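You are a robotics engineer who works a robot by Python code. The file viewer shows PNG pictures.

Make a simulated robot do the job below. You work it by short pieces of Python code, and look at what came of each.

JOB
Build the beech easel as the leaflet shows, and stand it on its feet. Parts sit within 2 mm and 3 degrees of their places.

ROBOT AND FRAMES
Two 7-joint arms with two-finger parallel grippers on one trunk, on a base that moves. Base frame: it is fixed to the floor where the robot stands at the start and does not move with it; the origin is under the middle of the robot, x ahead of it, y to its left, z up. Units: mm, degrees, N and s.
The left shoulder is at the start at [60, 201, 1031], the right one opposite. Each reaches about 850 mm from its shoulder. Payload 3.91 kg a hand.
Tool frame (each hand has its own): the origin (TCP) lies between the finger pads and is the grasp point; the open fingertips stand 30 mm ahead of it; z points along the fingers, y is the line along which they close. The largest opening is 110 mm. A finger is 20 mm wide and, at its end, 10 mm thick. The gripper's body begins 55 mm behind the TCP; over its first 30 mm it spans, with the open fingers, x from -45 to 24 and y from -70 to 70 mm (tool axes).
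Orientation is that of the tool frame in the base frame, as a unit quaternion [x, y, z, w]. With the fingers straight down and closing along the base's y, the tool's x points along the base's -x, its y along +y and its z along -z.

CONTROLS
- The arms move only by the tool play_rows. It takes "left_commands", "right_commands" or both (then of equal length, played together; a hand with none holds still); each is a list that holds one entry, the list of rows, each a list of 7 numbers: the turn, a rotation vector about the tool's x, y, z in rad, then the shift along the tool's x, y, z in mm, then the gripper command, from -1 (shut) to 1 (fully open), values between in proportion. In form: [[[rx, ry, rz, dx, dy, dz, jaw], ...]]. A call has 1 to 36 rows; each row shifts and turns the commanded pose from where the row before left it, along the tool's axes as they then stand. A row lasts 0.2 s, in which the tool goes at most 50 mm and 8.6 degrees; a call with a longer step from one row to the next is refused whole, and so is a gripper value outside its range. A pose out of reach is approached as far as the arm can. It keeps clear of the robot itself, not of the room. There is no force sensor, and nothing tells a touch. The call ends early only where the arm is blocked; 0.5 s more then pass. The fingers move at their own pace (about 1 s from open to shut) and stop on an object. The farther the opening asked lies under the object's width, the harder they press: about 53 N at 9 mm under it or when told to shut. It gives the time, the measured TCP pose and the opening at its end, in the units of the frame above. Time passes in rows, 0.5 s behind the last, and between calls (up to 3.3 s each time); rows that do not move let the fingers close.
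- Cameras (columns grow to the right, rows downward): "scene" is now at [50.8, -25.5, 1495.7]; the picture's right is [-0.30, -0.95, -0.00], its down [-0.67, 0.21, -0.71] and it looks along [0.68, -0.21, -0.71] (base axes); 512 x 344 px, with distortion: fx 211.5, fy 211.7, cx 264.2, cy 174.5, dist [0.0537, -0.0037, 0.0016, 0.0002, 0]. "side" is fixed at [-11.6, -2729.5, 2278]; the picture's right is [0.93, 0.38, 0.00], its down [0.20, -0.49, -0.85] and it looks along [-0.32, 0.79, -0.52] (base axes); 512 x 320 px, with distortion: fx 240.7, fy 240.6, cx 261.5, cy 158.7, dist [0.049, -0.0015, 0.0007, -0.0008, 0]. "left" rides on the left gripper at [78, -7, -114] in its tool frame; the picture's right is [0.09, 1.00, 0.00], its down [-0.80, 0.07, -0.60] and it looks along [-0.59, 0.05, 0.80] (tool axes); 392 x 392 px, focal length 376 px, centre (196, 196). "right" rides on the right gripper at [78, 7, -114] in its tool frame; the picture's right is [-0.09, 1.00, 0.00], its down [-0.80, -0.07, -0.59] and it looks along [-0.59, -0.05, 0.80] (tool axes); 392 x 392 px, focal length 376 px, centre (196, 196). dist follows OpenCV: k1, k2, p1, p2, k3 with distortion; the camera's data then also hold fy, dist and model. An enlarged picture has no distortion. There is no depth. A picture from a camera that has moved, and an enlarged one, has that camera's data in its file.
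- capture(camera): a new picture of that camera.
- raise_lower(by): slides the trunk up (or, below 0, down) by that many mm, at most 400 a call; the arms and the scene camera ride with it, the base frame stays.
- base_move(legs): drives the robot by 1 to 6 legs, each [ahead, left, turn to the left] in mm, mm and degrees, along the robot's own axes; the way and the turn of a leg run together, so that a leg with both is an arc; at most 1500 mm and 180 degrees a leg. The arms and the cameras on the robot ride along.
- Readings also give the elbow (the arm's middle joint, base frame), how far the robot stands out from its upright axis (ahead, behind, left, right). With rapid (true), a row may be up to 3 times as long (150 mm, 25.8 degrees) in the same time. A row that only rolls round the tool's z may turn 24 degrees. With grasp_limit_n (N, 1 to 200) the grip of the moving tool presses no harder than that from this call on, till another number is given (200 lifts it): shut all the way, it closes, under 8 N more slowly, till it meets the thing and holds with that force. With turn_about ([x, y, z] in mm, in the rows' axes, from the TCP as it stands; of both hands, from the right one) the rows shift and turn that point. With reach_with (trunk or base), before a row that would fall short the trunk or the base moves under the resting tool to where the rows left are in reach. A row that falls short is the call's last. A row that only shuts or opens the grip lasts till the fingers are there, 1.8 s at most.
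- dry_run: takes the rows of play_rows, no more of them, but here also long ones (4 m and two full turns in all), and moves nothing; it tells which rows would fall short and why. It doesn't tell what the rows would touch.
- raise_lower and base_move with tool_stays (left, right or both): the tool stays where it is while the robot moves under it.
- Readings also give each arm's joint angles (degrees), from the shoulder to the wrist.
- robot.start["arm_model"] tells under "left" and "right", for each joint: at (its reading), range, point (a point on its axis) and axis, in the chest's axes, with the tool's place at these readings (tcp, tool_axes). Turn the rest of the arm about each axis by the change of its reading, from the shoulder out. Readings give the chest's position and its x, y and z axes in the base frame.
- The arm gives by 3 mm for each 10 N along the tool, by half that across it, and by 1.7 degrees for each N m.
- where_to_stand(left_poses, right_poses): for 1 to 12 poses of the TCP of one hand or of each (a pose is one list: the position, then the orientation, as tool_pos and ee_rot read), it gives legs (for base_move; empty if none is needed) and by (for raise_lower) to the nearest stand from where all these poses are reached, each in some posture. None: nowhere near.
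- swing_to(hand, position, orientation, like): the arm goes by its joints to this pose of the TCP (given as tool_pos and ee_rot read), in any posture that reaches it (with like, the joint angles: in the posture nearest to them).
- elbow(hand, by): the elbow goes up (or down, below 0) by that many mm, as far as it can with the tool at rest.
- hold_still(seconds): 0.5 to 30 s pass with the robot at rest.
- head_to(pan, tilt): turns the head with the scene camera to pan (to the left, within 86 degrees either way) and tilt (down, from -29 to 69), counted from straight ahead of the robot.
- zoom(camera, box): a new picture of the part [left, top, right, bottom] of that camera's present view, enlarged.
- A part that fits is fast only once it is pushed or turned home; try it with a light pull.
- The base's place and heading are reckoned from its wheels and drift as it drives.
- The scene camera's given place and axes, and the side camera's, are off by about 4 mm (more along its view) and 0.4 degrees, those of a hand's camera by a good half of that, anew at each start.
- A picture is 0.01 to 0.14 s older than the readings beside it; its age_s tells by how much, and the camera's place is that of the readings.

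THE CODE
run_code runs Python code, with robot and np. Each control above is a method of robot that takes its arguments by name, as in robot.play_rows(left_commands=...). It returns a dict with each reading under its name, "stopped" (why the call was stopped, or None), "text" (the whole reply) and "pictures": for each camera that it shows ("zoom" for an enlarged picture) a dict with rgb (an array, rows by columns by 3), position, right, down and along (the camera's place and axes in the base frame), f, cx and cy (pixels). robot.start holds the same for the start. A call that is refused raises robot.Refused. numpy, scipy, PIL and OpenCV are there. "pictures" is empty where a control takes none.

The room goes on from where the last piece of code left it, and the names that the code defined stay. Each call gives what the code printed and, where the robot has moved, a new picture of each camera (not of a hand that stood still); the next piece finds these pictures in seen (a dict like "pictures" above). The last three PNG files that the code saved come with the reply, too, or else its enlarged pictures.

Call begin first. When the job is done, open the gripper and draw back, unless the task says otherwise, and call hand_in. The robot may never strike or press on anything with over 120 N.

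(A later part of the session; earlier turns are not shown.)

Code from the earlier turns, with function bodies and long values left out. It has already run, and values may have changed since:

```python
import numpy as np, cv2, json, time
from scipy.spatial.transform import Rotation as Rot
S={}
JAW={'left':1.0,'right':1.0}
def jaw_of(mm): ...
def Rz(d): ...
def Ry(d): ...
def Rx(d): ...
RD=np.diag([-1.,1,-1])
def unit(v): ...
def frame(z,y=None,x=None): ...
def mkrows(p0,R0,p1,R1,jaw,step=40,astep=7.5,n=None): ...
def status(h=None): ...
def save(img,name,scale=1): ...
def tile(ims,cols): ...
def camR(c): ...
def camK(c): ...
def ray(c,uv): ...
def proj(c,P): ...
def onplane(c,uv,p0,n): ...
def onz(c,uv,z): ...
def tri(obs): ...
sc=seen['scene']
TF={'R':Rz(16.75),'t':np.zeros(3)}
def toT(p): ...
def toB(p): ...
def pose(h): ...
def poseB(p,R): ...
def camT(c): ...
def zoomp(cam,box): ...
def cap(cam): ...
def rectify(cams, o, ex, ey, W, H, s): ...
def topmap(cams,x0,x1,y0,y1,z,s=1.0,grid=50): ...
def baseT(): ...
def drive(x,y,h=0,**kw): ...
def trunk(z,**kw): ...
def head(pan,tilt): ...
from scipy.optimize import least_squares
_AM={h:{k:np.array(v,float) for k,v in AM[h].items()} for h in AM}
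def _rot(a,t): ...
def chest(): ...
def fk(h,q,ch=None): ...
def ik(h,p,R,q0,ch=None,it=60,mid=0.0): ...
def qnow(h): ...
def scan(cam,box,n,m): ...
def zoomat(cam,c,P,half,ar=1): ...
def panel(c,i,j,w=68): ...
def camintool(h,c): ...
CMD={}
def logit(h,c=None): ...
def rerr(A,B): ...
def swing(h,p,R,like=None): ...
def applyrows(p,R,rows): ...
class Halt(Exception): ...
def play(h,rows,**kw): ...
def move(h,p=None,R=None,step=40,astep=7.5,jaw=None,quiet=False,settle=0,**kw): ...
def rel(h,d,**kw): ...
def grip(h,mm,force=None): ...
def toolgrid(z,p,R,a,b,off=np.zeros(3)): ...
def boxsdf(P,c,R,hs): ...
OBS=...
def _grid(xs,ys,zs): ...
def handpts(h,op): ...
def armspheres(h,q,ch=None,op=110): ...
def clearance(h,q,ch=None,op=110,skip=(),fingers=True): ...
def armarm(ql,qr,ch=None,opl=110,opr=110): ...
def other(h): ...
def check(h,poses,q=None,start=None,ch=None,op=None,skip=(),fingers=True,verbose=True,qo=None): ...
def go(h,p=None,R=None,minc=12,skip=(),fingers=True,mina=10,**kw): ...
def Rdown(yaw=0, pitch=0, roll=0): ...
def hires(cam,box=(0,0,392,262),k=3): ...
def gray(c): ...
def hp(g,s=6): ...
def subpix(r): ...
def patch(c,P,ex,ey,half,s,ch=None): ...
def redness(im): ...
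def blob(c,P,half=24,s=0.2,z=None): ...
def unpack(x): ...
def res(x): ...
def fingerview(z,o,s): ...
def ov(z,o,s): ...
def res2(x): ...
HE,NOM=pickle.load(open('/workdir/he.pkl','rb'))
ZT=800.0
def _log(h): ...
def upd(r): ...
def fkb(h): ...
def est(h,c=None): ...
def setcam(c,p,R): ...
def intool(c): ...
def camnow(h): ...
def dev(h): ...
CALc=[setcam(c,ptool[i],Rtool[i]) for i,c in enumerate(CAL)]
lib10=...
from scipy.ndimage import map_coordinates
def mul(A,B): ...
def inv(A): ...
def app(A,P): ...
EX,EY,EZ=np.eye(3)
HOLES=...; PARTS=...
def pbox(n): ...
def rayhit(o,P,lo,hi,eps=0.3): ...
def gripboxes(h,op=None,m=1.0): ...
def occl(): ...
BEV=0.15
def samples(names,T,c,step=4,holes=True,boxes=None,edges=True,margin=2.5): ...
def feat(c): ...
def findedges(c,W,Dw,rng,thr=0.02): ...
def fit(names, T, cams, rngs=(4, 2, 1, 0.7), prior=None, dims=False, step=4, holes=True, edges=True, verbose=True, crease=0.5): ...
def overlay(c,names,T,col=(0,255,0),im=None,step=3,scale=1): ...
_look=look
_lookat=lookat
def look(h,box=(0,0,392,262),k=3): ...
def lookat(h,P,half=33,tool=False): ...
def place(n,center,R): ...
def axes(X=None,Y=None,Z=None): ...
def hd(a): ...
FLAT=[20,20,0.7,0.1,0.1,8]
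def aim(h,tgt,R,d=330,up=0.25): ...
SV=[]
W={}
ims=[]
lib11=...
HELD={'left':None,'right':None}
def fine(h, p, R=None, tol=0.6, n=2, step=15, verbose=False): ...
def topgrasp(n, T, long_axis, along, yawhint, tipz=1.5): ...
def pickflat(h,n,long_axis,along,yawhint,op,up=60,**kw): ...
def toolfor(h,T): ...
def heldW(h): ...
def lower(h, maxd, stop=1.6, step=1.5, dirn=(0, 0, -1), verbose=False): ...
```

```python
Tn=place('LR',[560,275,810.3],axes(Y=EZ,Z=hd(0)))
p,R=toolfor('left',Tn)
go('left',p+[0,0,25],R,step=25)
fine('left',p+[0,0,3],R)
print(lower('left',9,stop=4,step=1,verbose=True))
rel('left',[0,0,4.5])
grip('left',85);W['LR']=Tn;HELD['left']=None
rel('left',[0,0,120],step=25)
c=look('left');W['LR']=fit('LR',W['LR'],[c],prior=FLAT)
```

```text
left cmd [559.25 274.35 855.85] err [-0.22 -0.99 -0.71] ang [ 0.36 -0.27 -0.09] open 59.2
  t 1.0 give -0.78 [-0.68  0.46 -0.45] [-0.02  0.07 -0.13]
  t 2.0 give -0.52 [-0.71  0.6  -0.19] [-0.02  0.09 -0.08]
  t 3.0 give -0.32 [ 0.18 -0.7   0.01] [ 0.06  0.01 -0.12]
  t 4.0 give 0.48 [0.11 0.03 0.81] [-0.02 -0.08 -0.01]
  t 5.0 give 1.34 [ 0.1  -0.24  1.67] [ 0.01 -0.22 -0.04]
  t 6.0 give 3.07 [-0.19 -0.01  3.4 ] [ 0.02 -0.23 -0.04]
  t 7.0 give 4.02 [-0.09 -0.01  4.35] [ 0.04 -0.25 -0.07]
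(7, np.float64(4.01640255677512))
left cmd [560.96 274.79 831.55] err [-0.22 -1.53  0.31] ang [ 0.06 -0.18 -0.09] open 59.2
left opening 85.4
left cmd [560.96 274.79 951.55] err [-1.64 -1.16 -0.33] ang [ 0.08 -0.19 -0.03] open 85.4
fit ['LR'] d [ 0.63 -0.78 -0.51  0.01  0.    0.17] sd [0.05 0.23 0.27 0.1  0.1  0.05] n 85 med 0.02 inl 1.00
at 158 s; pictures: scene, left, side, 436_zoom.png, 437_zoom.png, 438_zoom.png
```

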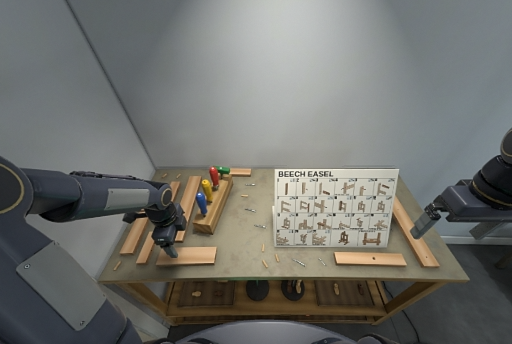

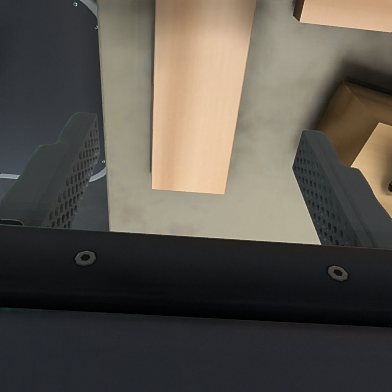

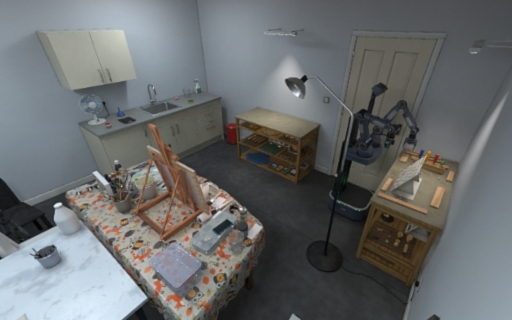

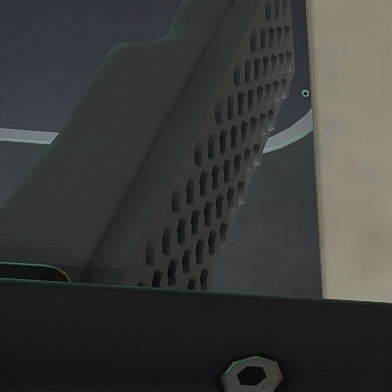

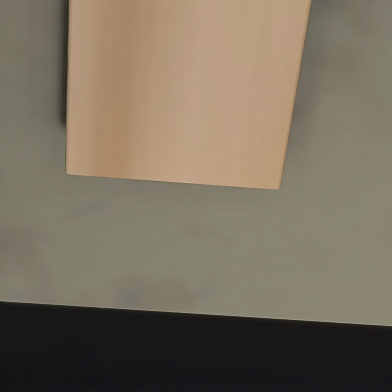

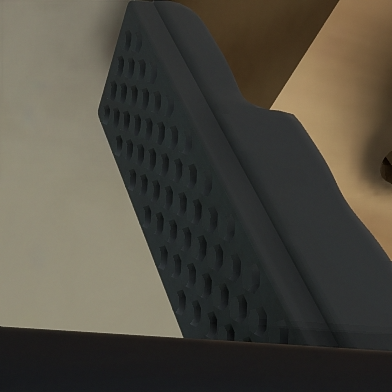

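```python
go('left',[540,275,1200],step=30)
go('left',[560,200,1280],RD,jaw=110)
trunk(1144)
for h in CMD: CMD[h]=est(h)
head(15,45)
zc=zoomp('scene',[150,100,290,230])
zs=zoomp('side',[420,110,490,180])
save(tile([zc,zs],2),'a.png',1.6)
def chestfor(x,y,hdg,z): return np.array([x,y,z],float),Rz(hdg)
ch=chestfor(230,-200,-90,1144)
R0_=Rz(-90)@RD;st=(ch[0]+Rz(-90)@np.array([392,200,180.]),R0_)
qo=qnow('right')
o=check('left',[([650,-450,1300],R0_),([900,-280,1230],R0_),([945,-280,1000],R0_),([945,-280,831],R0_)],start=st,ch=ch,op=80)
print(fk('left',o[-1][3],ch)[2][3])
```

```text
left cmd [ 540.  275. 1200.] err [-1.25 -2.39 -1.17] ang [ 0.08 -0.12 -0.08] open 85.4
left cmd [ 560.  200. 1280.] err [-1.34 -0.86 -0.23] ang [ 0.23  0.22 -0.27] open 110.2
chest [158.8, -49.3, 1143.4] None
chk [ 650. -450. 1300.] ikerr 0.0 clear 205 leaf:f arm 279 [ -3. -17. -17.  89. -25. 101. -19.]
chk [ 900. -280. 1230.] ikerr 0.2 clear 80 back:44 arm 279 [ -40.  -18. -102.   64.  -26.   92.  -71.]
chk [ 945. -280. 1000.] ikerr 0.0 clear 35 back:14 arm 279 [ -57.  -40. -117.   75.  -45.   67.  -61.]
chk [ 945. -280.  831.] ikerr 0.0 clear 1 table:f arm 279 [ -66.  -58. -129.   72.  -56.   53.  -56.]
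[ 738.72 -141.26 1224.52]
at 166 s; pictures: scene, right, left, side, a.png
```

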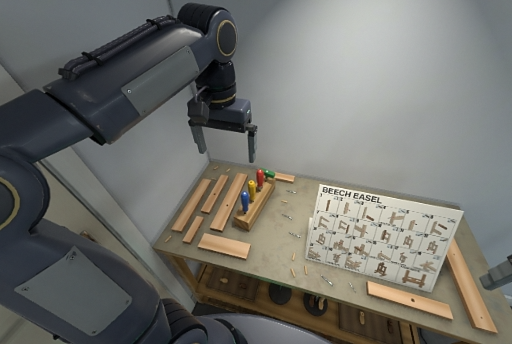

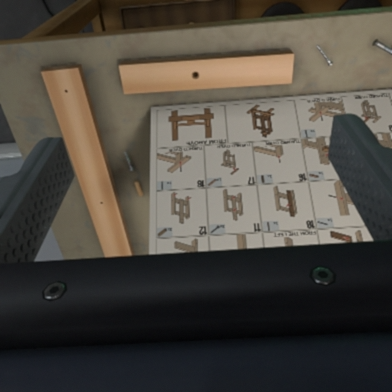

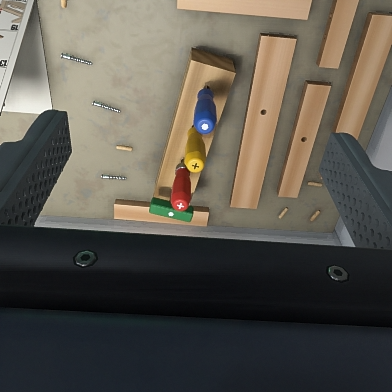

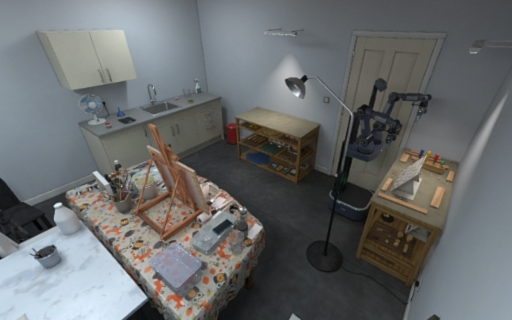

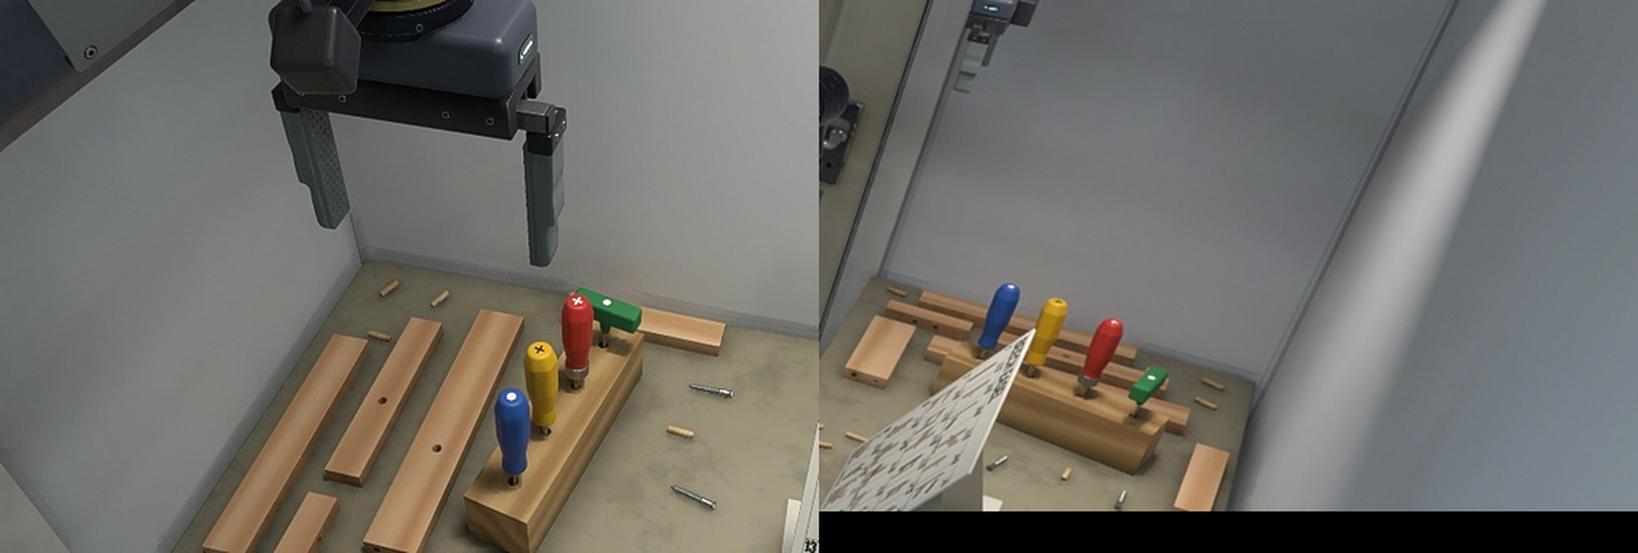

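```python
cl=look('left')
def hline(c,uv):
    o,d=ray(c,uv);return o[:2],unit(d[:2])
L=[hline(zc,np.array([353,225])/1.6),hline(zs,np.array([1400-819,105])/1.6),hline(camT(sc),[127,70])]
A=sum(np.eye(2)-np.outer(d,d) for o,d in L);b=sum((np.eye(2)-np.outer(d,d))@o for o,d in L);print('corner',np.linalg.solve(A,b))
print('table corner by scene',onz(zc,np.array([363,262])/1.6,800),'by side',onz(zs,np.array([1256-819,381])/1.6,800))
for nm,a,b,c_,d in [('blue',(1589,668),(205,126.5),(511,397),(1013,287)),('yel',(1525,818),(195.5,166),(539,349),(1058,301)),('red',(1447,961),(180.5,205.5),(578,301),(1115,323)),('grn',(1371,1002),(171,214),(607,302),(1154,378))]:
    print(nm,tri([(SV[3],(np.array(a)-[823,550])/.7),(cl,np.array(b)*3),(zc,np.array(c_)/1.6),(zs,(np.array(d)-[819,0])/1.6)]))
print('block top',tri([(SV[0],np.array([503,407])/.7),(zc,np.array([531,512])/1.6)]),tri([(SV[0],np.array([635,440])/.7),(zc,np.array([465,492])/1.6)]))
save(cl['rgb'][:10,:10],'a.png')
```

```text
corner [1033.15  564.12]
table corner by scene [1019.15  550.65  800.  ] by side [1025.69  571.03  800.  ]
blue (array([691.94, 221.08, 999.93]), array([1.5 , 1.87, 2.49, 1.66]))
yel (array([ 750.58,  213.28, 1001.52]), array([1.85, 2.11, 1.88, 1.12]))
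red (array([822.42, 196.92, 999.24]), array([0.94, 2.27, 2.53, 1.36]))
grn (array([888.12, 183.42, 940.09]), array([0.27, 1.98, 2.27, 3.17]))
block top (array([634.19, 190.18, 914.56]), array([2.79, 2.79])) (array([653.77, 259.87, 892.15]), array([0.63, 0.63]))
at 166 s; pictures: a.png
```

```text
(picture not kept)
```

```python
lib12=r'''
def chestM(): 
    p,R=chest();return p,R
def drive(x,y,h=0,**kw):
    b0=baseT();b=b0
    if abs(h-b[2])>0.5:
        r=upd(robot.base_move(legs=[[0,0,float(h-b[2])]],**kw)); b=baseT()
        if r['stopped']: print('STOPPED',r['stopped'])
    d=Rz(-b[2])@np.array([x-b[0],y-b[1],0])
    if np.linalg.norm(d)>3: r=upd(robot.base_move(legs=[[float(d[0]),float(d[1]),0]],**kw))
    print('base',baseT(),r['stopped'],S['stands out'])
    resync(); return r
def resync(hs=('left','right')):
    for h in hs: CMD[h]=est(h)
def trunk(z,**kw):
    r=upd(robot.raise_lower(by=float(z-S['chest position'][2]),**kw)); print('chest',S['chest position'],r['stopped']); resync(); return r
def swing(h,p,R,like=None):
    pb=poseB(p,R); kw={} if like is None else {'like':[float(x) for x in like]}
    r=upd(robot.swing_to(hand=h,position=pb[:3],orientation=pb[3:],**kw))
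    if r['stopped']: print('STOPPED',r['stopped'])
    CMD[h]=est(h); print('swing',h,'err',CMD[h][0]-p,rerr(CMD[h][1],R),'J',qnow(h),'elbow',toT(S[h+'_elbow']))
    return r
def blank(): save(np.zeros((4,4,3)),'a.png')
def postures(h,p,R,ch=None,n=30,op=110,skip=('table',),top=6):
    rg=_AM[h]['range'];rs=np.random.RandomState(0);out=[]
    for i in range(n):
        q,e=ik(h,np.array(p,float),R,rs.uniform(rg[:,0]*0.7,rg[:,1]*0.7),ch,it=50)
        if e<1:
            m=np.minimum(q-rg[:,0],rg[:,1]-q).min();cl=clearance(h,q,ch,op,skip)
            out.append((min(m,35)+min(cl[0],60)/2,q,m,cl,fk(h,q,ch)[2][3]))
    out.sort(key=lambda t:-t[0])
    for o in out[:top]: print(o[1].round(),'margin %.0f'%o[2],'clear %.0f %s'%o[3],'elbow',o[4].round())
    return [o[1] for o in out]
'''
open('/workdir/lib12.py','w').write(lib12);exec(lib12)
OBS['tools']=(np.array([790,203,900.]),Rz(-11),np.array([120,17,102.]))
OBS['block']=(np.array([785,204,842.]),Rz(-11),np.array([140,38,44.]))
OBS['back']=(np.array([1137,0,1000.]),np.eye(3),np.array([100,3000,2000.]));OBS['leftwall']=(np.array([0,660,1000.]),np.eye(3),np.array([3000,100,2000.]))
go('right',[480,-280,1250],RD)
drive(215,-200,-90)
status()
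head(80,50)
save(zoomp('side',[290,150,460,290])['rgb'],'a.png',2)
qs=postures('left',[945,-280,831],Rdown(-90))
qs=postures('left',[945,-280,831],Rdown(90))
```

```text
right cmd [ 480. -280. 1250.] err [ 0.29 -1.12  0.02] ang [-0.12 -0.31 -0.29] open 110.1
base [ 213.97 -189.79  -91.25] stopped in leg 1: the robot was blocked (the scanner: something stands in the base's way); the commanded pose is now the measured one [439.0, 287.0, 377.0, 370.0]
left [ 409.08 -584.4  1324.1 ] x [0.02 1.   0.  ] z [ 0.01  0.   -1.  ] open 110.2 J [-17.5, 7.6, 4.8, 77.4, -19.7, 102.4, 19.4]
right [ -70.88 -499.42 1250.3 ] x [ 0.02  1.   -0.  ] z [-0. -0. -1.] open 110.1 J [8.2, -9.8, 13.5, 102.0, -17.8, 89.0, 5.4]
[  70.   54.  -35.   67.   37.   48. -108.] margin 59 clear 23 back:f elbow [ 723. -351. 1243.]
[  65.   57.  -47.   67.   49.   52. -113.] margin 59 clear 23 back:f elbow [ 718. -379. 1226.]
[  66.   57.  -46.   67.   48.   52. -113.] margin 59 clear 23 back:f elbow [ 718. -376. 1228.]
[  73.   52.  -29.   67.   31.   47. -105.] margin 56 clear 23 back:f elbow [ 725. -338. 1249.]
[ 96.  50.  14.  67. -16.  44. -78.] margin 33 clear 23 back:f elbow [ 732. -234. 1260.]
[103.  52.  29.  67. -32.  47. -69.] margin 26 clear 23 back:f elbow [ 732. -197. 1248.]
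[85. 49. -7. 67.  6. 43. 89.] margin 44 clear 23 back:f elbow [ 730. -283. 1262.]
[  63.   59.  -51.   67. -126.  -54. -115.] margin 38 clear 23 back:f elbow [ 716. -388. 1218.]
[ 71.  53. -34.  67.  36.  48.  73.] margin 58 clear 23 back:f elbow [ 723. -348. 1245.]
[ 68.  55. -39.  67.  41.  50.  70.] margin 61 clear 23 back:f elbow [ 721. -361. 1238.]
[ 72.  53. -31.  67.  32.  47.  75.] margin 57 clear 23 back:f elbow [ 724. -341. 1248.]
[  65.   57.  -46.   67. -132.  -52. -113.] margin 32 clear 23 back:f elbow [ 718. -376. 1228.]
at 179 s; pictures: scene, right, left, side, a.png
```

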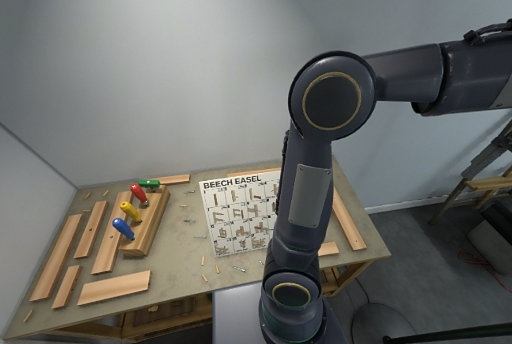

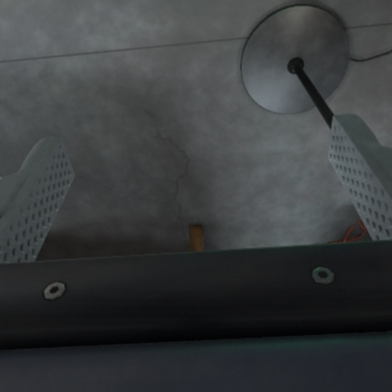

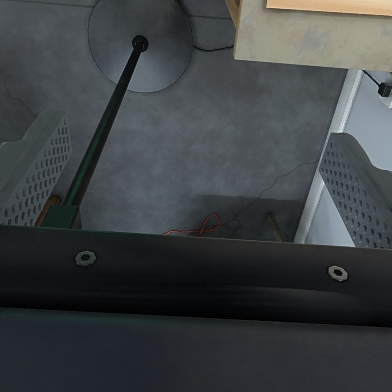

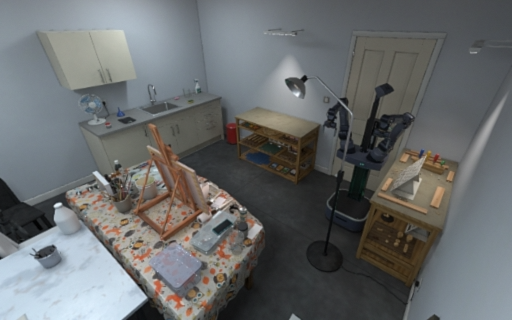

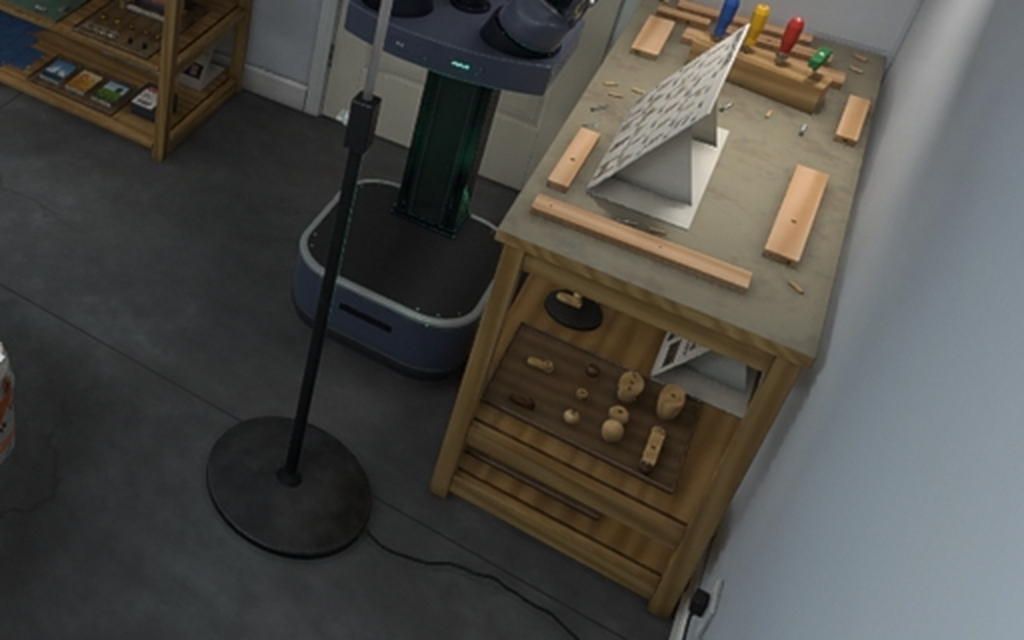

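```python
lib13=r'''
def jcheck(h,q1,op=None,skip=(),n=20):
    q0=qnow(h);op=S[h+'_opening'] if op is None else op;w=(1e9,'');aa=1e9;zmin=1e9
    for t in np.linspace(0,1,n):
        q=q0+(np.array(q1)-q0)*t;w=min(w,clearance(h,q,None,op,skip));zmin=min(zmin,fk(h,q)[0][2])
        aa=min(aa,armarm(q,qnow('right')) if h=='left' else armarm(qnow('left'),q))
    return w,aa,zmin
def sswing(h,p,R,like,minc=35,mina=40):
    q,e=ik(h,np.array(p,float),R,like);w,aa,zmin=jcheck(h,q);print('sswing',q.round(),'e %.1f'%e,w,'arm %.0f zmin %.0f'%(aa,zmin))
    if e>1 or w[0]<minc or aa<mina: raise Halt('swing refused')
    return swing(h,p,R,q)
'''
open('/workdir/lib13.py','w').write(lib13);exec(lib13)
sswing('left',[870,-330,1260],Rdown(90,-10),[75,40,-25,60,20,90,75])
c=look('left');save(c['rgb'],'a.png')
save(topmap([c],780,1060,-600,-40,ZT+20,0.4,20),'b.png')
```

```text
sswing [ 60.   6. -28.  62.  12.  92.  94.] e 0.2 (98.0179508062023, 'back:f') arm 279 zmin 1252
swing left err [ 0.75 -1.25 -1.12] [ 0.08 -0.07 -0.06] J [ 58.2   6.2 -30.9  61.9  12.6  92.   93.7] elbow [ 556.84 -275.2  1446.  ]
at 183 s; pictures: scene, left, side, a.png, b.png
```

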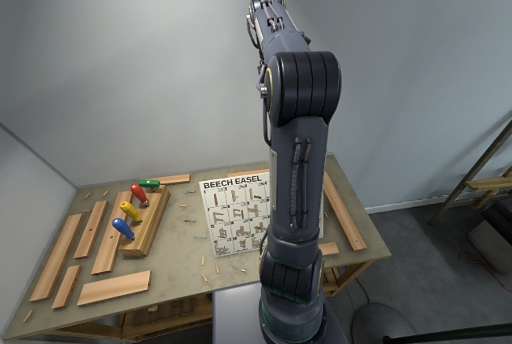

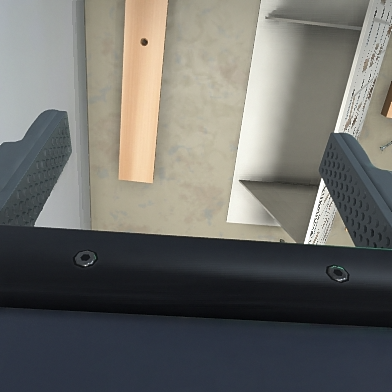

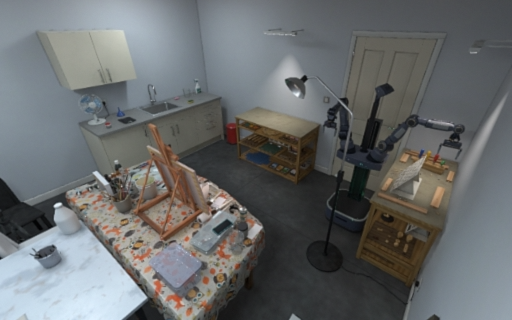

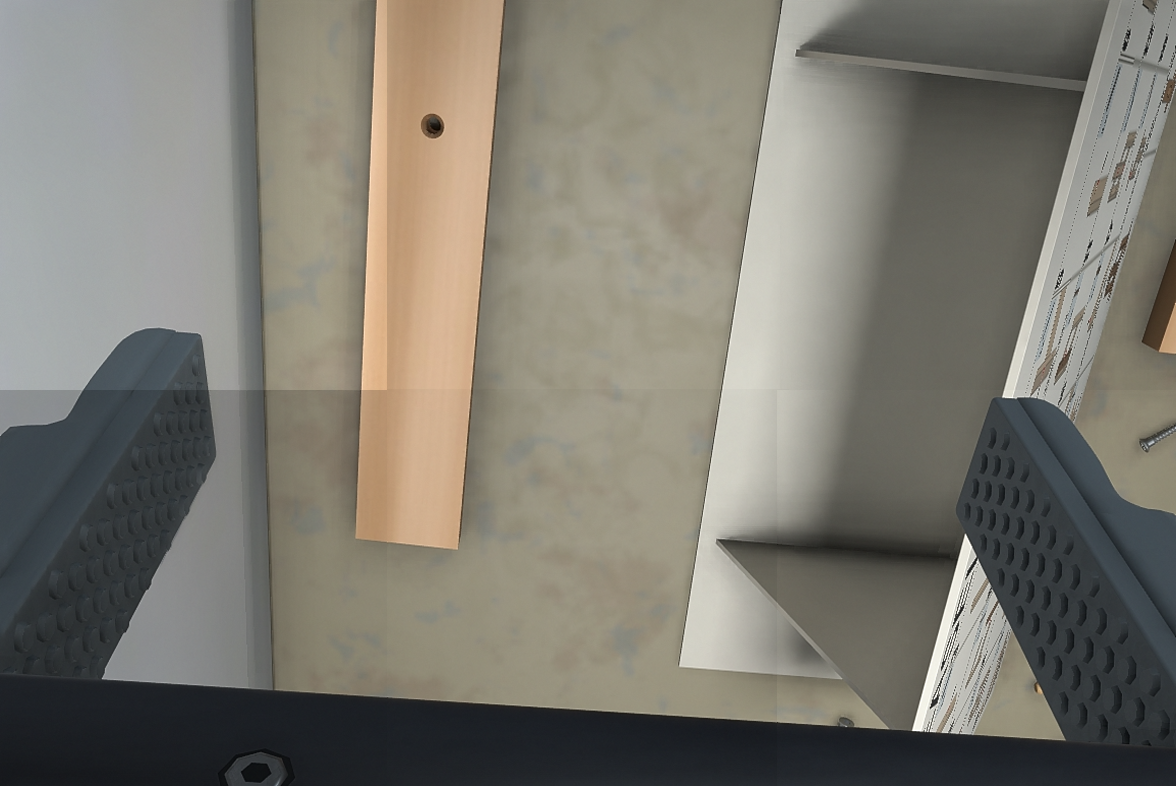

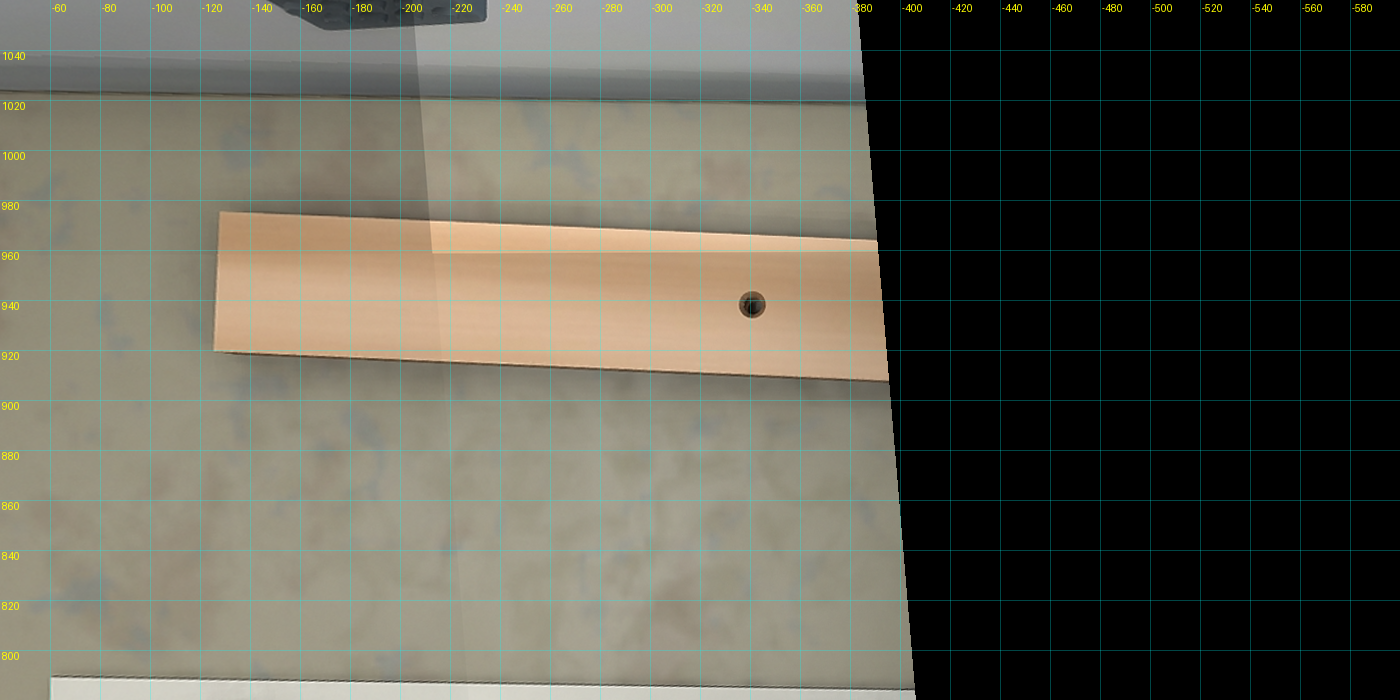

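```python
ref=onz(SV[3],np.array([1015-823,720-550])/.7,802);now=onz(c,[680,666],802)
e1=onz(c,[253,5],800);e2=onz(c,[273,685],800);ang=np.degrees(np.arctan2(*(e2-e1)[:2]))
print(ref,now,e1,e2,ang)
print('ref front edge',onz(SV[0],np.array([5,12])/.7,800),onz(SV[0],np.array([815,86])/.7,800))
lib14=r'''
def retf(D):
    # D maps present bench coordinates to corrected ones
    TF['t']=app(D,TF['t']);TF['R']=D[1]@TF['R']
    for h in CMD: CMD[h]=mul(D,CMD[h])
def movecam(c,D):
    c=dict(c);c['position']=app(D,c['position'])
    for k in ('right','down','along'):c[k]=D[1]@np.array(c[k])
    if 'tool' in c:c['tool']=mul(D,c['tool'])
    if 'other' in c:c['other']=mul(D,c['other'])
    if 'occ' in c:c['occ']=[(mul(D,T),a,b) for a,b in c['occ']]
    return c
'''
open('/workdir/lib14.py','w').write(lib14);exec(lib14)
Rr=Rz(ang);D=(ref-Rr@now,Rr);print(D[0],app(D,e1),app(D,e2))
retf(D);c=movecam(c,D);print(baseT())
hc=onz(c,[432,125],820);tp=(onz(c,[356,539],820)+onz(c,[459,549],820))/2;Z=unit(tp-hc);print(hc,tp,np.linalg.norm(tp-hc))
R=axes(X=-EZ,Z=Z);W['UL']=(hc-R@np.array([-120,0,125.]),R)
W['UL']=fit('UL',W['UL'],[c],prior=FLAT)
p,R=topgrasp('UL',W['UL'],2,170,90);print(p)
o=check('left',[(p+[-20,0,330],R),(p+[0,0,160],R),(p,R)],op=80)
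blank()
```

```text
[784.95 -38.29 802.  ] [785.84 -50.19 802.  ] [1023.6  -384.05  800.  ] [1029.25  -17.71  800.  ] 0.8832445520160828
ref front edge [490.8 -50.8 800. ] [491.9  350.52 800.  ]
[-1.56 -0.22  0.  ] [1027.83 -368.45  800.  ] [1027.83   -2.06  800.  ]
Traceback (most recent call last):
  File "code31", line 21, in <module>
    retf(D);c=movecam(c,D);print(baseT())
              ~~~~~~~^^^^^
ValueError: too many values to unpack (expected 2)
at 183 s; pictures: none, as the robot has not moved
```

```python
lib14=lib14.replace("for a,b in c['occ']","for T,a,b in c['occ']");open('/workdir/lib14.py','w').write(lib14);exec(lib14)
c=movecam(c,D);print(baseT())
hc=onz(c,[432,125],820);tp=(onz(c,[356,539],820)+onz(c,[459,549],820))/2;Z=unit(tp-hc);print(hc,tp,np.linalg.norm(tp-hc))
R=axes(X=-EZ,Z=Z);W['UL']=(hc-R@np.array([-120,0,125.]),R)
W['UL']=fit('UL',W['UL'],[c],prior=FLAT)
p,R=topgrasp('UL',W['UL'],2,170,90);print(p)
o=check('left',[(p+[-20,0,330],R),(p+[0,0,160],R),(p,R)],op=80)
```

```text
[ 215.31 -186.68  -90.37]
[ 942.15 -326.93  820.  ] [ 947.47 -112.17  820.  ] 214.8200545337303
fit ['UL'] d [ 0.12  0.28  0.07 -0.   -0.09 -0.2 ] sd [0.1  0.31 0.6  0.1  0.1  0.03] n 219 med 0.18 inl 0.69 
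[ 943.38 -281.66  831.5 ]
chk [ 923. -282. 1162.] ikerr 0.0 clear 58 back:0 arm 279 [ 63.  18. -33.  63.  11.  81.  86.]
chk [ 943. -282.  992.] ikerr 0.0 clear 38 back:0 arm 279 [ 68.  33. -30.  71.  18.  60.  81.]
chk [ 943. -282.  832.] ikerr 0.0 clear 1 table:f arm 279 [ 73.  51. -24.  69.  25.  45.  78.]
at 183 s; pictures: none, as the robot has not moved
```

```python
go('left',p+[-20,0,330],R,jaw=80)
go('left',p+[0,0,160],R,settle=2);print(qnow('left'),clearance('left',qnow('left'),op=80))
c2=look('left');W['UL']=fit('UL',W['UL'],[c,c2],prior=FLAT)
save(overlay(c2,'UL',W['UL']),'a.png',0.6)
pickflat('left','UL',2,170,90,80)
rel('left',[0,0,30],step=12)
go('left',CMD['left'][0]+[-20,0,300],step=25)
print(qnow('left'))
```

```text
left cmd [ 923.38 -281.66 1161.5 ] err [-2.9  -0.23  0.73] ang [-0.09  0.09  0.05] open 80.0
left cmd [ 943.38 -281.66  991.5 ] err [-1.74 -0.62 -0.6 ] ang [-0.11  0.06  0.13] open 80.0
[ 68.9  32.4 -28.7  71.4  17.9  60.   81.4] (38.36357099363215, 'back:2')
fit ['UL'] d [ 0.03 -0.11  0.14  0.03 -0.08  0.01] sd [0.04 0.15 0.21 0.09 0.1  0.02] n 317 med 0.18 inl 0.79 
left cmd [ 945.88 -282.39  831.26] err [-1.86  1.51 -0.01] ang [-0.17  0.15  0.25] open 80.0
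left opening 55.4
dev (array([-2.46,  0.84,  0.54]), array([-0.23,  0.27,  0.28]))
left cmd [ 945.88 -282.39  861.26] err [-2.37  0.22  0.39] ang [-0.22  0.23  0.23] open 55.4
left cmd [ 925.88 -282.39 1161.26] err [-1.79  1.33  0.77] ang [-0.11  0.15  0.21] open 55.4
[ 63.9  18.1 -32.4  62.5  10.9  81.9  85.8]
at 196 s; pictures: scene, left, side, a.png
```

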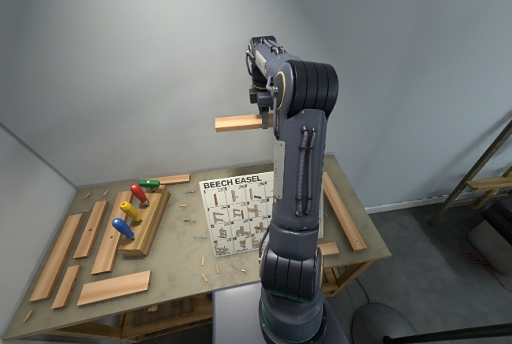

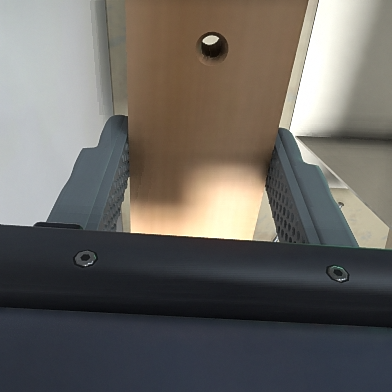

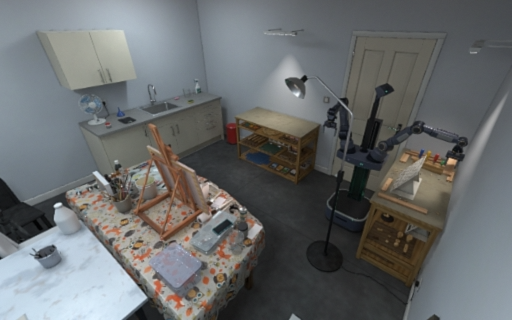

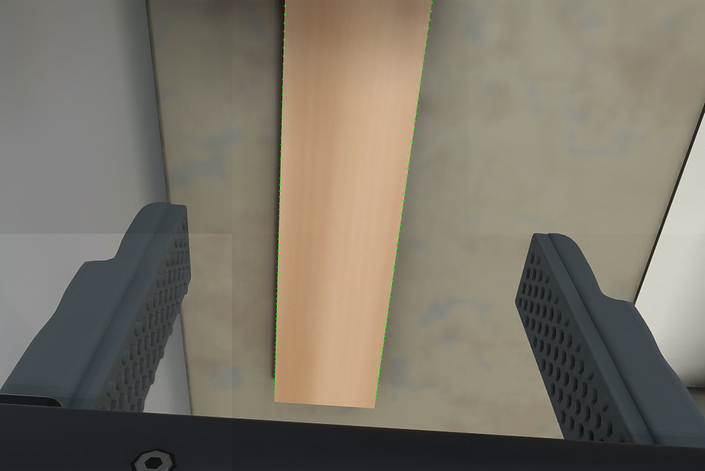

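```python
def rob(p=None,R=None):
    b=baseT();Rb=Rz(b[2]);o=np.array([b[0],b[1],0])
    if R is None: return o+Rb@np.array(p,float)
    return o+Rb@np.array(p,float),Rb@R
open('/workdir/lib14.py','a').write('''
def rob(p=None,R=None):
    b=baseT();Rb=Rz(b[2]);o=np.array([b[0],b[1],0])
    if R is None: return o+Rb@np.array(p,float)
    return o+Rb@np.array(p,float),Rb@R
''')
go('left',[860,-300,1270],step=25)
HL=rob([430,20,1200],frame([0,-1,0],x=[0,0,1]));HR=rob([430,-140,1200],frame([0,1,0],x=[0,0,1]))
qL=postures('left',*HL);print();qR=postures('right',*HR)
print(check('right',[HR]))
```

```text
left cmd [ 860. -300. 1270.] err [-1.84  1.98  0.8 ] ang [-0.19  0.19  0.18] open 55.4
[ 23.  32.  29. 109.  66.  63.  48.] margin 43 clear 144 lamp:f elbow [ 581. -414. 1387.]
[ 47.  50.  67. 109.  38.  43.  67.] margin 43 clear 144 lamp:f elbow [ 669. -425. 1281.]
[  38.   40.   50.  109. -125.  -52. -125.] margin 39 clear 144 lamp:f elbow [ 630. -418. 1342.]
[  21.   32.   26.  109. -112.  -64. -133.] margin 39 clear 144 lamp:f elbow [ 575. -413. 1391.]
[  20.   32.   25.  109. -112.  -65. -133.] margin 39 clear 144 lamp:f elbow [ 572. -413. 1393.]
[  -0.   29.   -1.  109. -104.  -76. -137.] margin 35 clear 144 lamp:f elbow [ 517. -412. 1420.]

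[ 60.  40.  60. 104.  39.  67.  65.] margin 48 clear 184 lamp:f elbow [-252. -353. 1321.]
[ 64.  46.  68. 104.  32.  63.  71.] margin 48 clear 184 lamp:f elbow [-270. -350. 1291.]
[ 67.  52.  76. 104.  23.  60.  79.] margin 48 clear 184 lamp:f elbow [-287. -349. 1254.]
[  46.   31.   38.  104. -129.  -77. -125.] margin 35 clear 184 lamp:f elbow [-204. -364. 1372.]
[  40.   29.   29.  104. -125.  -80. -127.] margin 35 clear 184 lamp:f elbow [-185. -369. 1386.]
[ 35.  28.  23. 104.  57.  82.  51.] margin 33 clear 184 lamp:f elbow [-174. -373. 1393.]
chk [  73. -616. 1200.] ikerr 0.0 clear 184 lamp:f arm 279 [ 22.  26.   6. 104.  62.  88.  48.]
[(np.float64(0.004549522711873452), (183.92161140275562, 'lamp:f'), 278.8568482334841, array([ 22.03,  26.49,   5.73, 103.58,  62.15,  87.91,  47.99]))]
at 198 s; pictures: scene, left, side
```

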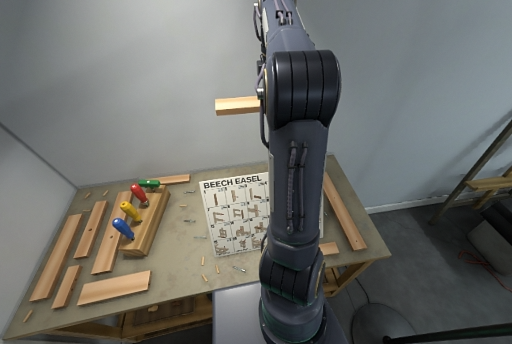

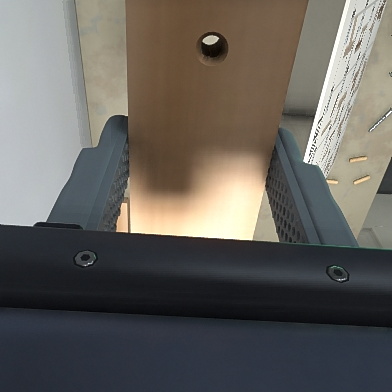

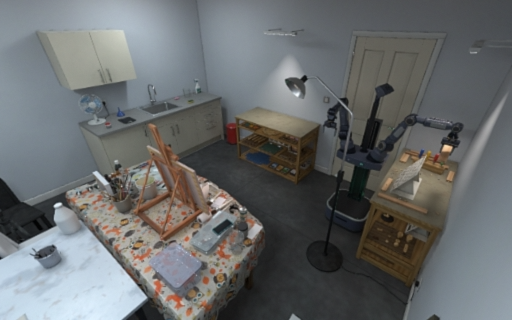

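```python
lib15=r'''
def boxpts(names,sp=40):
    if isinstance(names,str):names=[names]
    P=[]
    for n in names:
        lo,hi=pbox(n);P.append(_grid(*[np.linspace(lo[a],hi[a],max(2,int((hi[a]-lo[a])/sp)+1)) for a in range(3)]))
    return np.vstack(P)
def heldpts(h):
    if HELD[h] is None or (isinstance(HELD[h][0],str) and HELD[h][0] not in PARTS): return np.zeros((0,3))
    return app(HELD[h][1],boxpts(HELD[h][0]))
def selfobs(ch=None):
    cp,cR=ch if ch is not None else chest()
    return {'platform':(cp+cR@np.array([15,0,-205.]),cR,np.array([185,297,52.])),'shoulders':(cp+cR@np.array([55,0,-50.]),cR,np.array([70,260,110.])),'neck':(cp+cR@np.array([0,0,200.]),cR,np.array([50,50,330.]))}
def clearance(h,q,ch=None,op=110,skip=(),fingers=True):
    f,P,r=armspheres(h,q,ch,op);best=(1e9,'')
    p,R=fk(h,q,ch)[:2];H=app((p,R),heldpts(h)) if 'held' not in skip else np.zeros((0,3))
    for k,o in OBS.items():
        if k in skip: continue
        d=(boxsdf(P,*o)-r);i=d.argmin()
        if d[i]<best[0]:best=(float(d[i]),k+':%d'%i)
        if fingers:
            d=boxsdf(f,*o).min()
            if d<best[0]:best=(float(d),k+':f')
            if len(H):
                d=boxsdf(H,*o).min()
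                if d<best[0]:best=(float(d),k+':held')
    for k,o in selfobs(ch).items():
        if k in skip: continue
        d=boxsdf(np.vstack([H,f,P[:48]]),*o).min()
        if d<best[0]:best=(float(d),k)
    if len(H):
        d=(np.linalg.norm(H[:,None]-P[None,-16:],axis=2)-r[None,-16:]).min()
        if d<best[0]:best=(float(d),'ownarm')
    return best
def armarm(ql,qr,ch=None,opl=110,opr=110):
    A=[]
    for h,q,op in (('left',ql,opl),('right',qr,opr)):
        f,P,r=armspheres(h,q,ch,op);f=np.vstack([f,app(fk(h,q,ch)[:2],heldpts(h))])
        A.append((np.vstack([f,P]),np.r_[np.zeros(len(f)),r]))
    (P1,r1),(P2,r2)=A
    return float((np.linalg.norm(P1[:,None]-P2[None],axis=2)-r1[:,None]-r2[None]).min())
'''
open('/workdir/lib15.py','w').write(lib15);exec(lib15)
sswing('left',*rob([430,260,1280],RD),[10,10,5,80,-10,90,30])
go('left',*HL)
go('right',*rob([430,-200,1230],frame([0,1,0],x=[0,0,1])))
head(0,35)
status()
T=heldW('left');c=look('right');T=fit('UL',T,[c])
save(overlay(c,'UL',T),'a.png')
```

```text
sswing [  1.  11.  13.  77. -22.  96.  11.] e 0.2 (87.96035166280353, 'back:held') arm 279 zmin 1249
swing left err [-0.97 -0.86 -1.19] [ 0.17 -0.08  0.41] J [  2.2  11.4  15.1  77.2 -22.7  96.1  11.4] elbow [ 532.57 -311.97 1451.3 ]
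left cmd [ 232.56 -616.8  1200.  ] err [0.37 1.59 0.4 ] ang [-0.41 -0.07 -0.46] open 55.4
right cmd [  12.56 -615.39 1230.  ] err [-0.53  1.02  0.56] ang [-0.07 -0.07 -0.1 ] open 110.1
left [ 232.33 -615.89 1201.  ] x [-0.  0.  1.] z [-1.    0.01 -0.  ] open 55.4 J [13.3, 29.7, 16.6, 109.7, 70.8, 68.8, 45.3]
right [  11.39 -613.72 1230.7 ] x [-0.  0.  1.] z [ 1.   -0.01  0.  ] open 110.1 J [24.8, 22.8, 1.1, 97.6, 60.2, 98.5, 53.1]
fit ['UL'] d [-2.18 -0.07 -0.07  0.24 -1.14  0.05] sd [ 1.11  1.02 19.99  0.11  0.36  7.98] n 111 med 0.11 inl 0.96
at 210 s; pictures: scene, right, left, side, a.png
```

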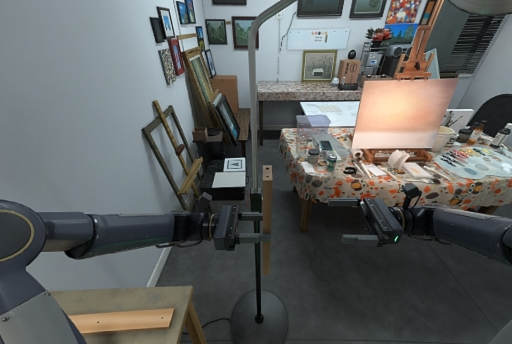

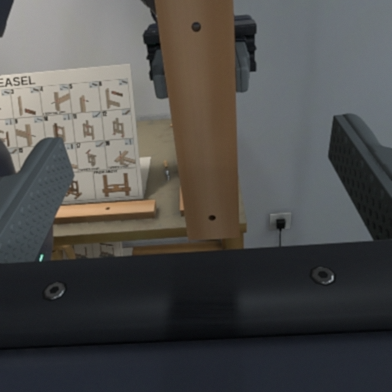

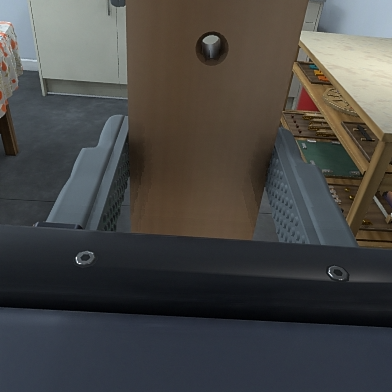

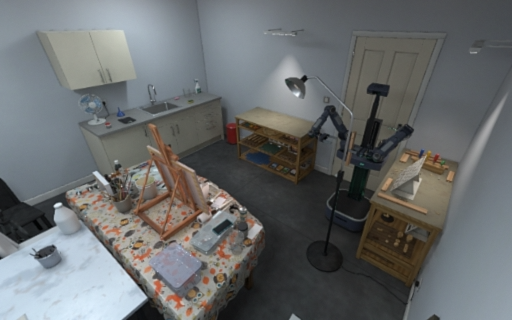

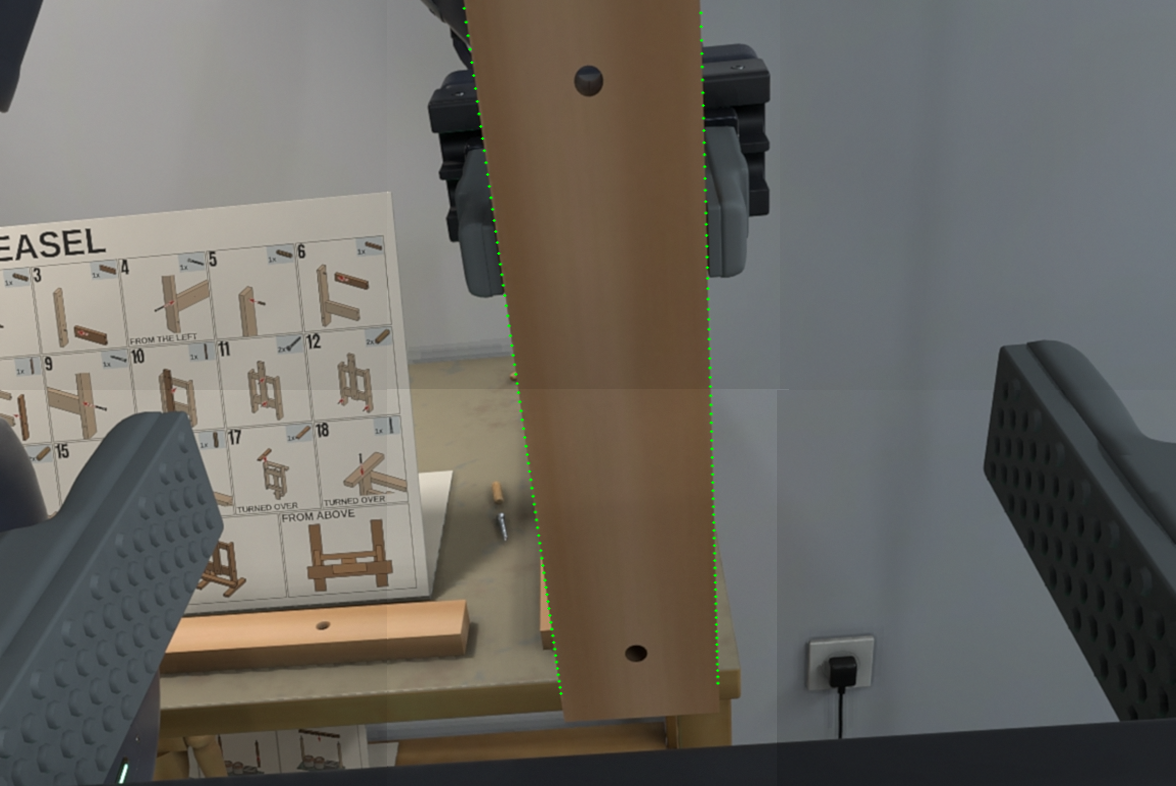

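```python
lib16=r'''
def gripboxes(h,op=None,m=1.0):
    o=(S[h+'_opening'] if op is None else op)/2
    B=[[[-10,o,0],[10,o+10,30]],[[-10,-o-10,0],[10,-o,30]],[[-11,o,-60],[11,o+14.5,0]],[[-11,-o-14.5,-60],[11,-o,0]],[[-22,-56,-105],[22,56,-56]],[[-45,-28,-100],[-24,28,-57]],[[-38,-38,-240],[38,38,-105]]]
    return [(np.array(a,float)-m,np.array(b,float)+m) for a,b in B]
def circfit(c,P,n,r,rngs=(3,1.5,0.7,0.5),fixr=False):
    # circle in the plane through P with normal n
    F=frame(n,y=np.eye(3)[np.abs(n).argmin()]);t=np.linspace(0,2*np.pi,48,endpoint=False);cs=np.c_[np.cos(t),np.sin(t)];x=np.array([0,0,r],float);P=np.array(P,float)
    for rng in rngs:
        Q=P+(x[:2]+x[2]*cs)@F[:,:2].T;D=np.c_[-cs[:,1],cs[:,0]]@F[:,:2].T
        ok0=np.ones(len(Q),bool)
        for TT,lo,hi in c.get('occ',[]):
            Ti=inv(TT);ok0&=~rayhit(app(Ti,c['position']),app(Ti,Q),lo,hi,0)
        e,nn,ok,ppm,g=findedges(c,Q,D,rng);ok&=ok0
        if ok.sum()<10: return P,r,0.
        E=np.array([(onplane(c,u,P,n)-P)@F[:,:2] for u in e[ok]])
        so=least_squares(lambda x:np.r_[np.linalg.norm(E-x[:2],axis=1)-x[2],(x[2]-r)*(20 if fixr else 0.1)],x,loss='cauchy',f_scale=max(0.1,rng/6));x=so.x
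    return P+F[:,:2]@x[:2],x[2],float((abs(so.fun[:-1])<0.25).sum()/48)
def darkspot(c,P,n,r,half=12,s=0.2):
    F=frame(n,y=np.eye(3)[np.abs(n).argmin()]);k=int((half+2*r)/s);o=np.array(P,float)-(F[:,0]+F[:,1])*k*s
    g=np.log(gray(rectify([c],o,F[:,0],F[:,1],2*k+1,2*k+1,s))+10)
    m=int(1.6*r/s);yy,xx=np.mgrid[-m:m+1,-m:m+1];rr=np.hypot(xx,yy)*s;ker=(rr<r)/(rr<r).sum()-((rr>r*1.1)&(rr<r*1.6))/((rr>r*1.1)&(rr<r*1.6)).sum()
    f=cv2.filter2D(g,-1,ker.astype(np.float32));yy,xx=np.mgrid[-k:k+1,-k:k+1];f[np.hypot(xx,yy)*s>half]=1
    v,u=np.unravel_index(f.argmin(),f.shape);return o+F[:,0]*u*s+F[:,1]*v*s
def findhole(c,P,n,r,half=8):
    return circfit(c,darkspot(c,P,n,r,half),n,r,(1.2,0.7,0.5))
def holeE(c,T,P,n,r,half=8):
    Q,rr,q=findhole(c,app(T,P),T[1]@np.array(n,float),r,half);return app(inv(T),Q),round(rr,2),round(q,2)
'''
open('/workdir/lib16.py','w').write(lib16);exec(lib16)
HOLES['UL']=[((-120,0,125),(-1,0,0),5.3)]
cl=look('left');c=look('right')
T=fit('UL',heldW('left'),[c,cl]);print('csk',holeE(cl,T,(-120,0,125),(-1,0,0),5.3))
print(holeE(c,T,(-100,0,125),(1,0,0),3.7),holeE(c,T,(-100,0,310),(1,0,0),4))
go('right',*rob([430,-150,1300],frame([0,1,0],x=[0,0,1])),settle=2)
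c2=look('right');T2=fit('UL',T,[c2,cl])
print(holeE(c2,T2,(-100,0,125),(1,0,0),3.7),holeE(c2,T2,(-100,0,95),(1,0,0),4))
print(mul(inv(est('left')),T)[0]-HELD['left'][1][0],rerr(mul(inv(est('left')),T)[1],HELD['left'][1][1]))
z=lookat('right',app(T,(-100,0,110)),40)
save(tile([cv2.resize(overlay(c2,'UL',T2),None,fx=.5,fy=.5),z['rgb']],2),'a.png',1.3)
```

```text
fit ['UL'] d [-0.39  0.15 -0.82  0.14  0.36  0.26] sd [0.19 0.04 0.18 0.03 0.12 0.32] n 175 med 0.11 inl 0.93 
csk (array([-120.  ,   -0.06,  124.96]), np.float64(5.4), 0.96)
(array([-100.  ,   -0.26,  126.07]), np.float64(3.47), 1.0) (array([-100.  ,    0.15,  309.98]), np.float64(3.48), 1.0)
right cmd [  62.56 -615.71 1300.  ] err [ 0.02  0.04 -0.74] ang [-0.   -0.01 -0.08] open 110.1
fit ['UL'] d [-0.07  0.11 -0.19  0.07 -0.79 -0.61] sd [0.21 0.04 0.16 0.03 0.22 0.31] n 156 med 0.07 inl 0.92 
(array([-100.  ,   -0.06,  125.37]), np.float64(3.4), 1.0) (array([-100.  ,   -0.09,   95.44]), np.float64(3.71), 1.0)
[-0.   -0.88 -0.81] [ 0.32  0.42 -0.13]
at 212 s; pictures: scene, right, side, a.png
```

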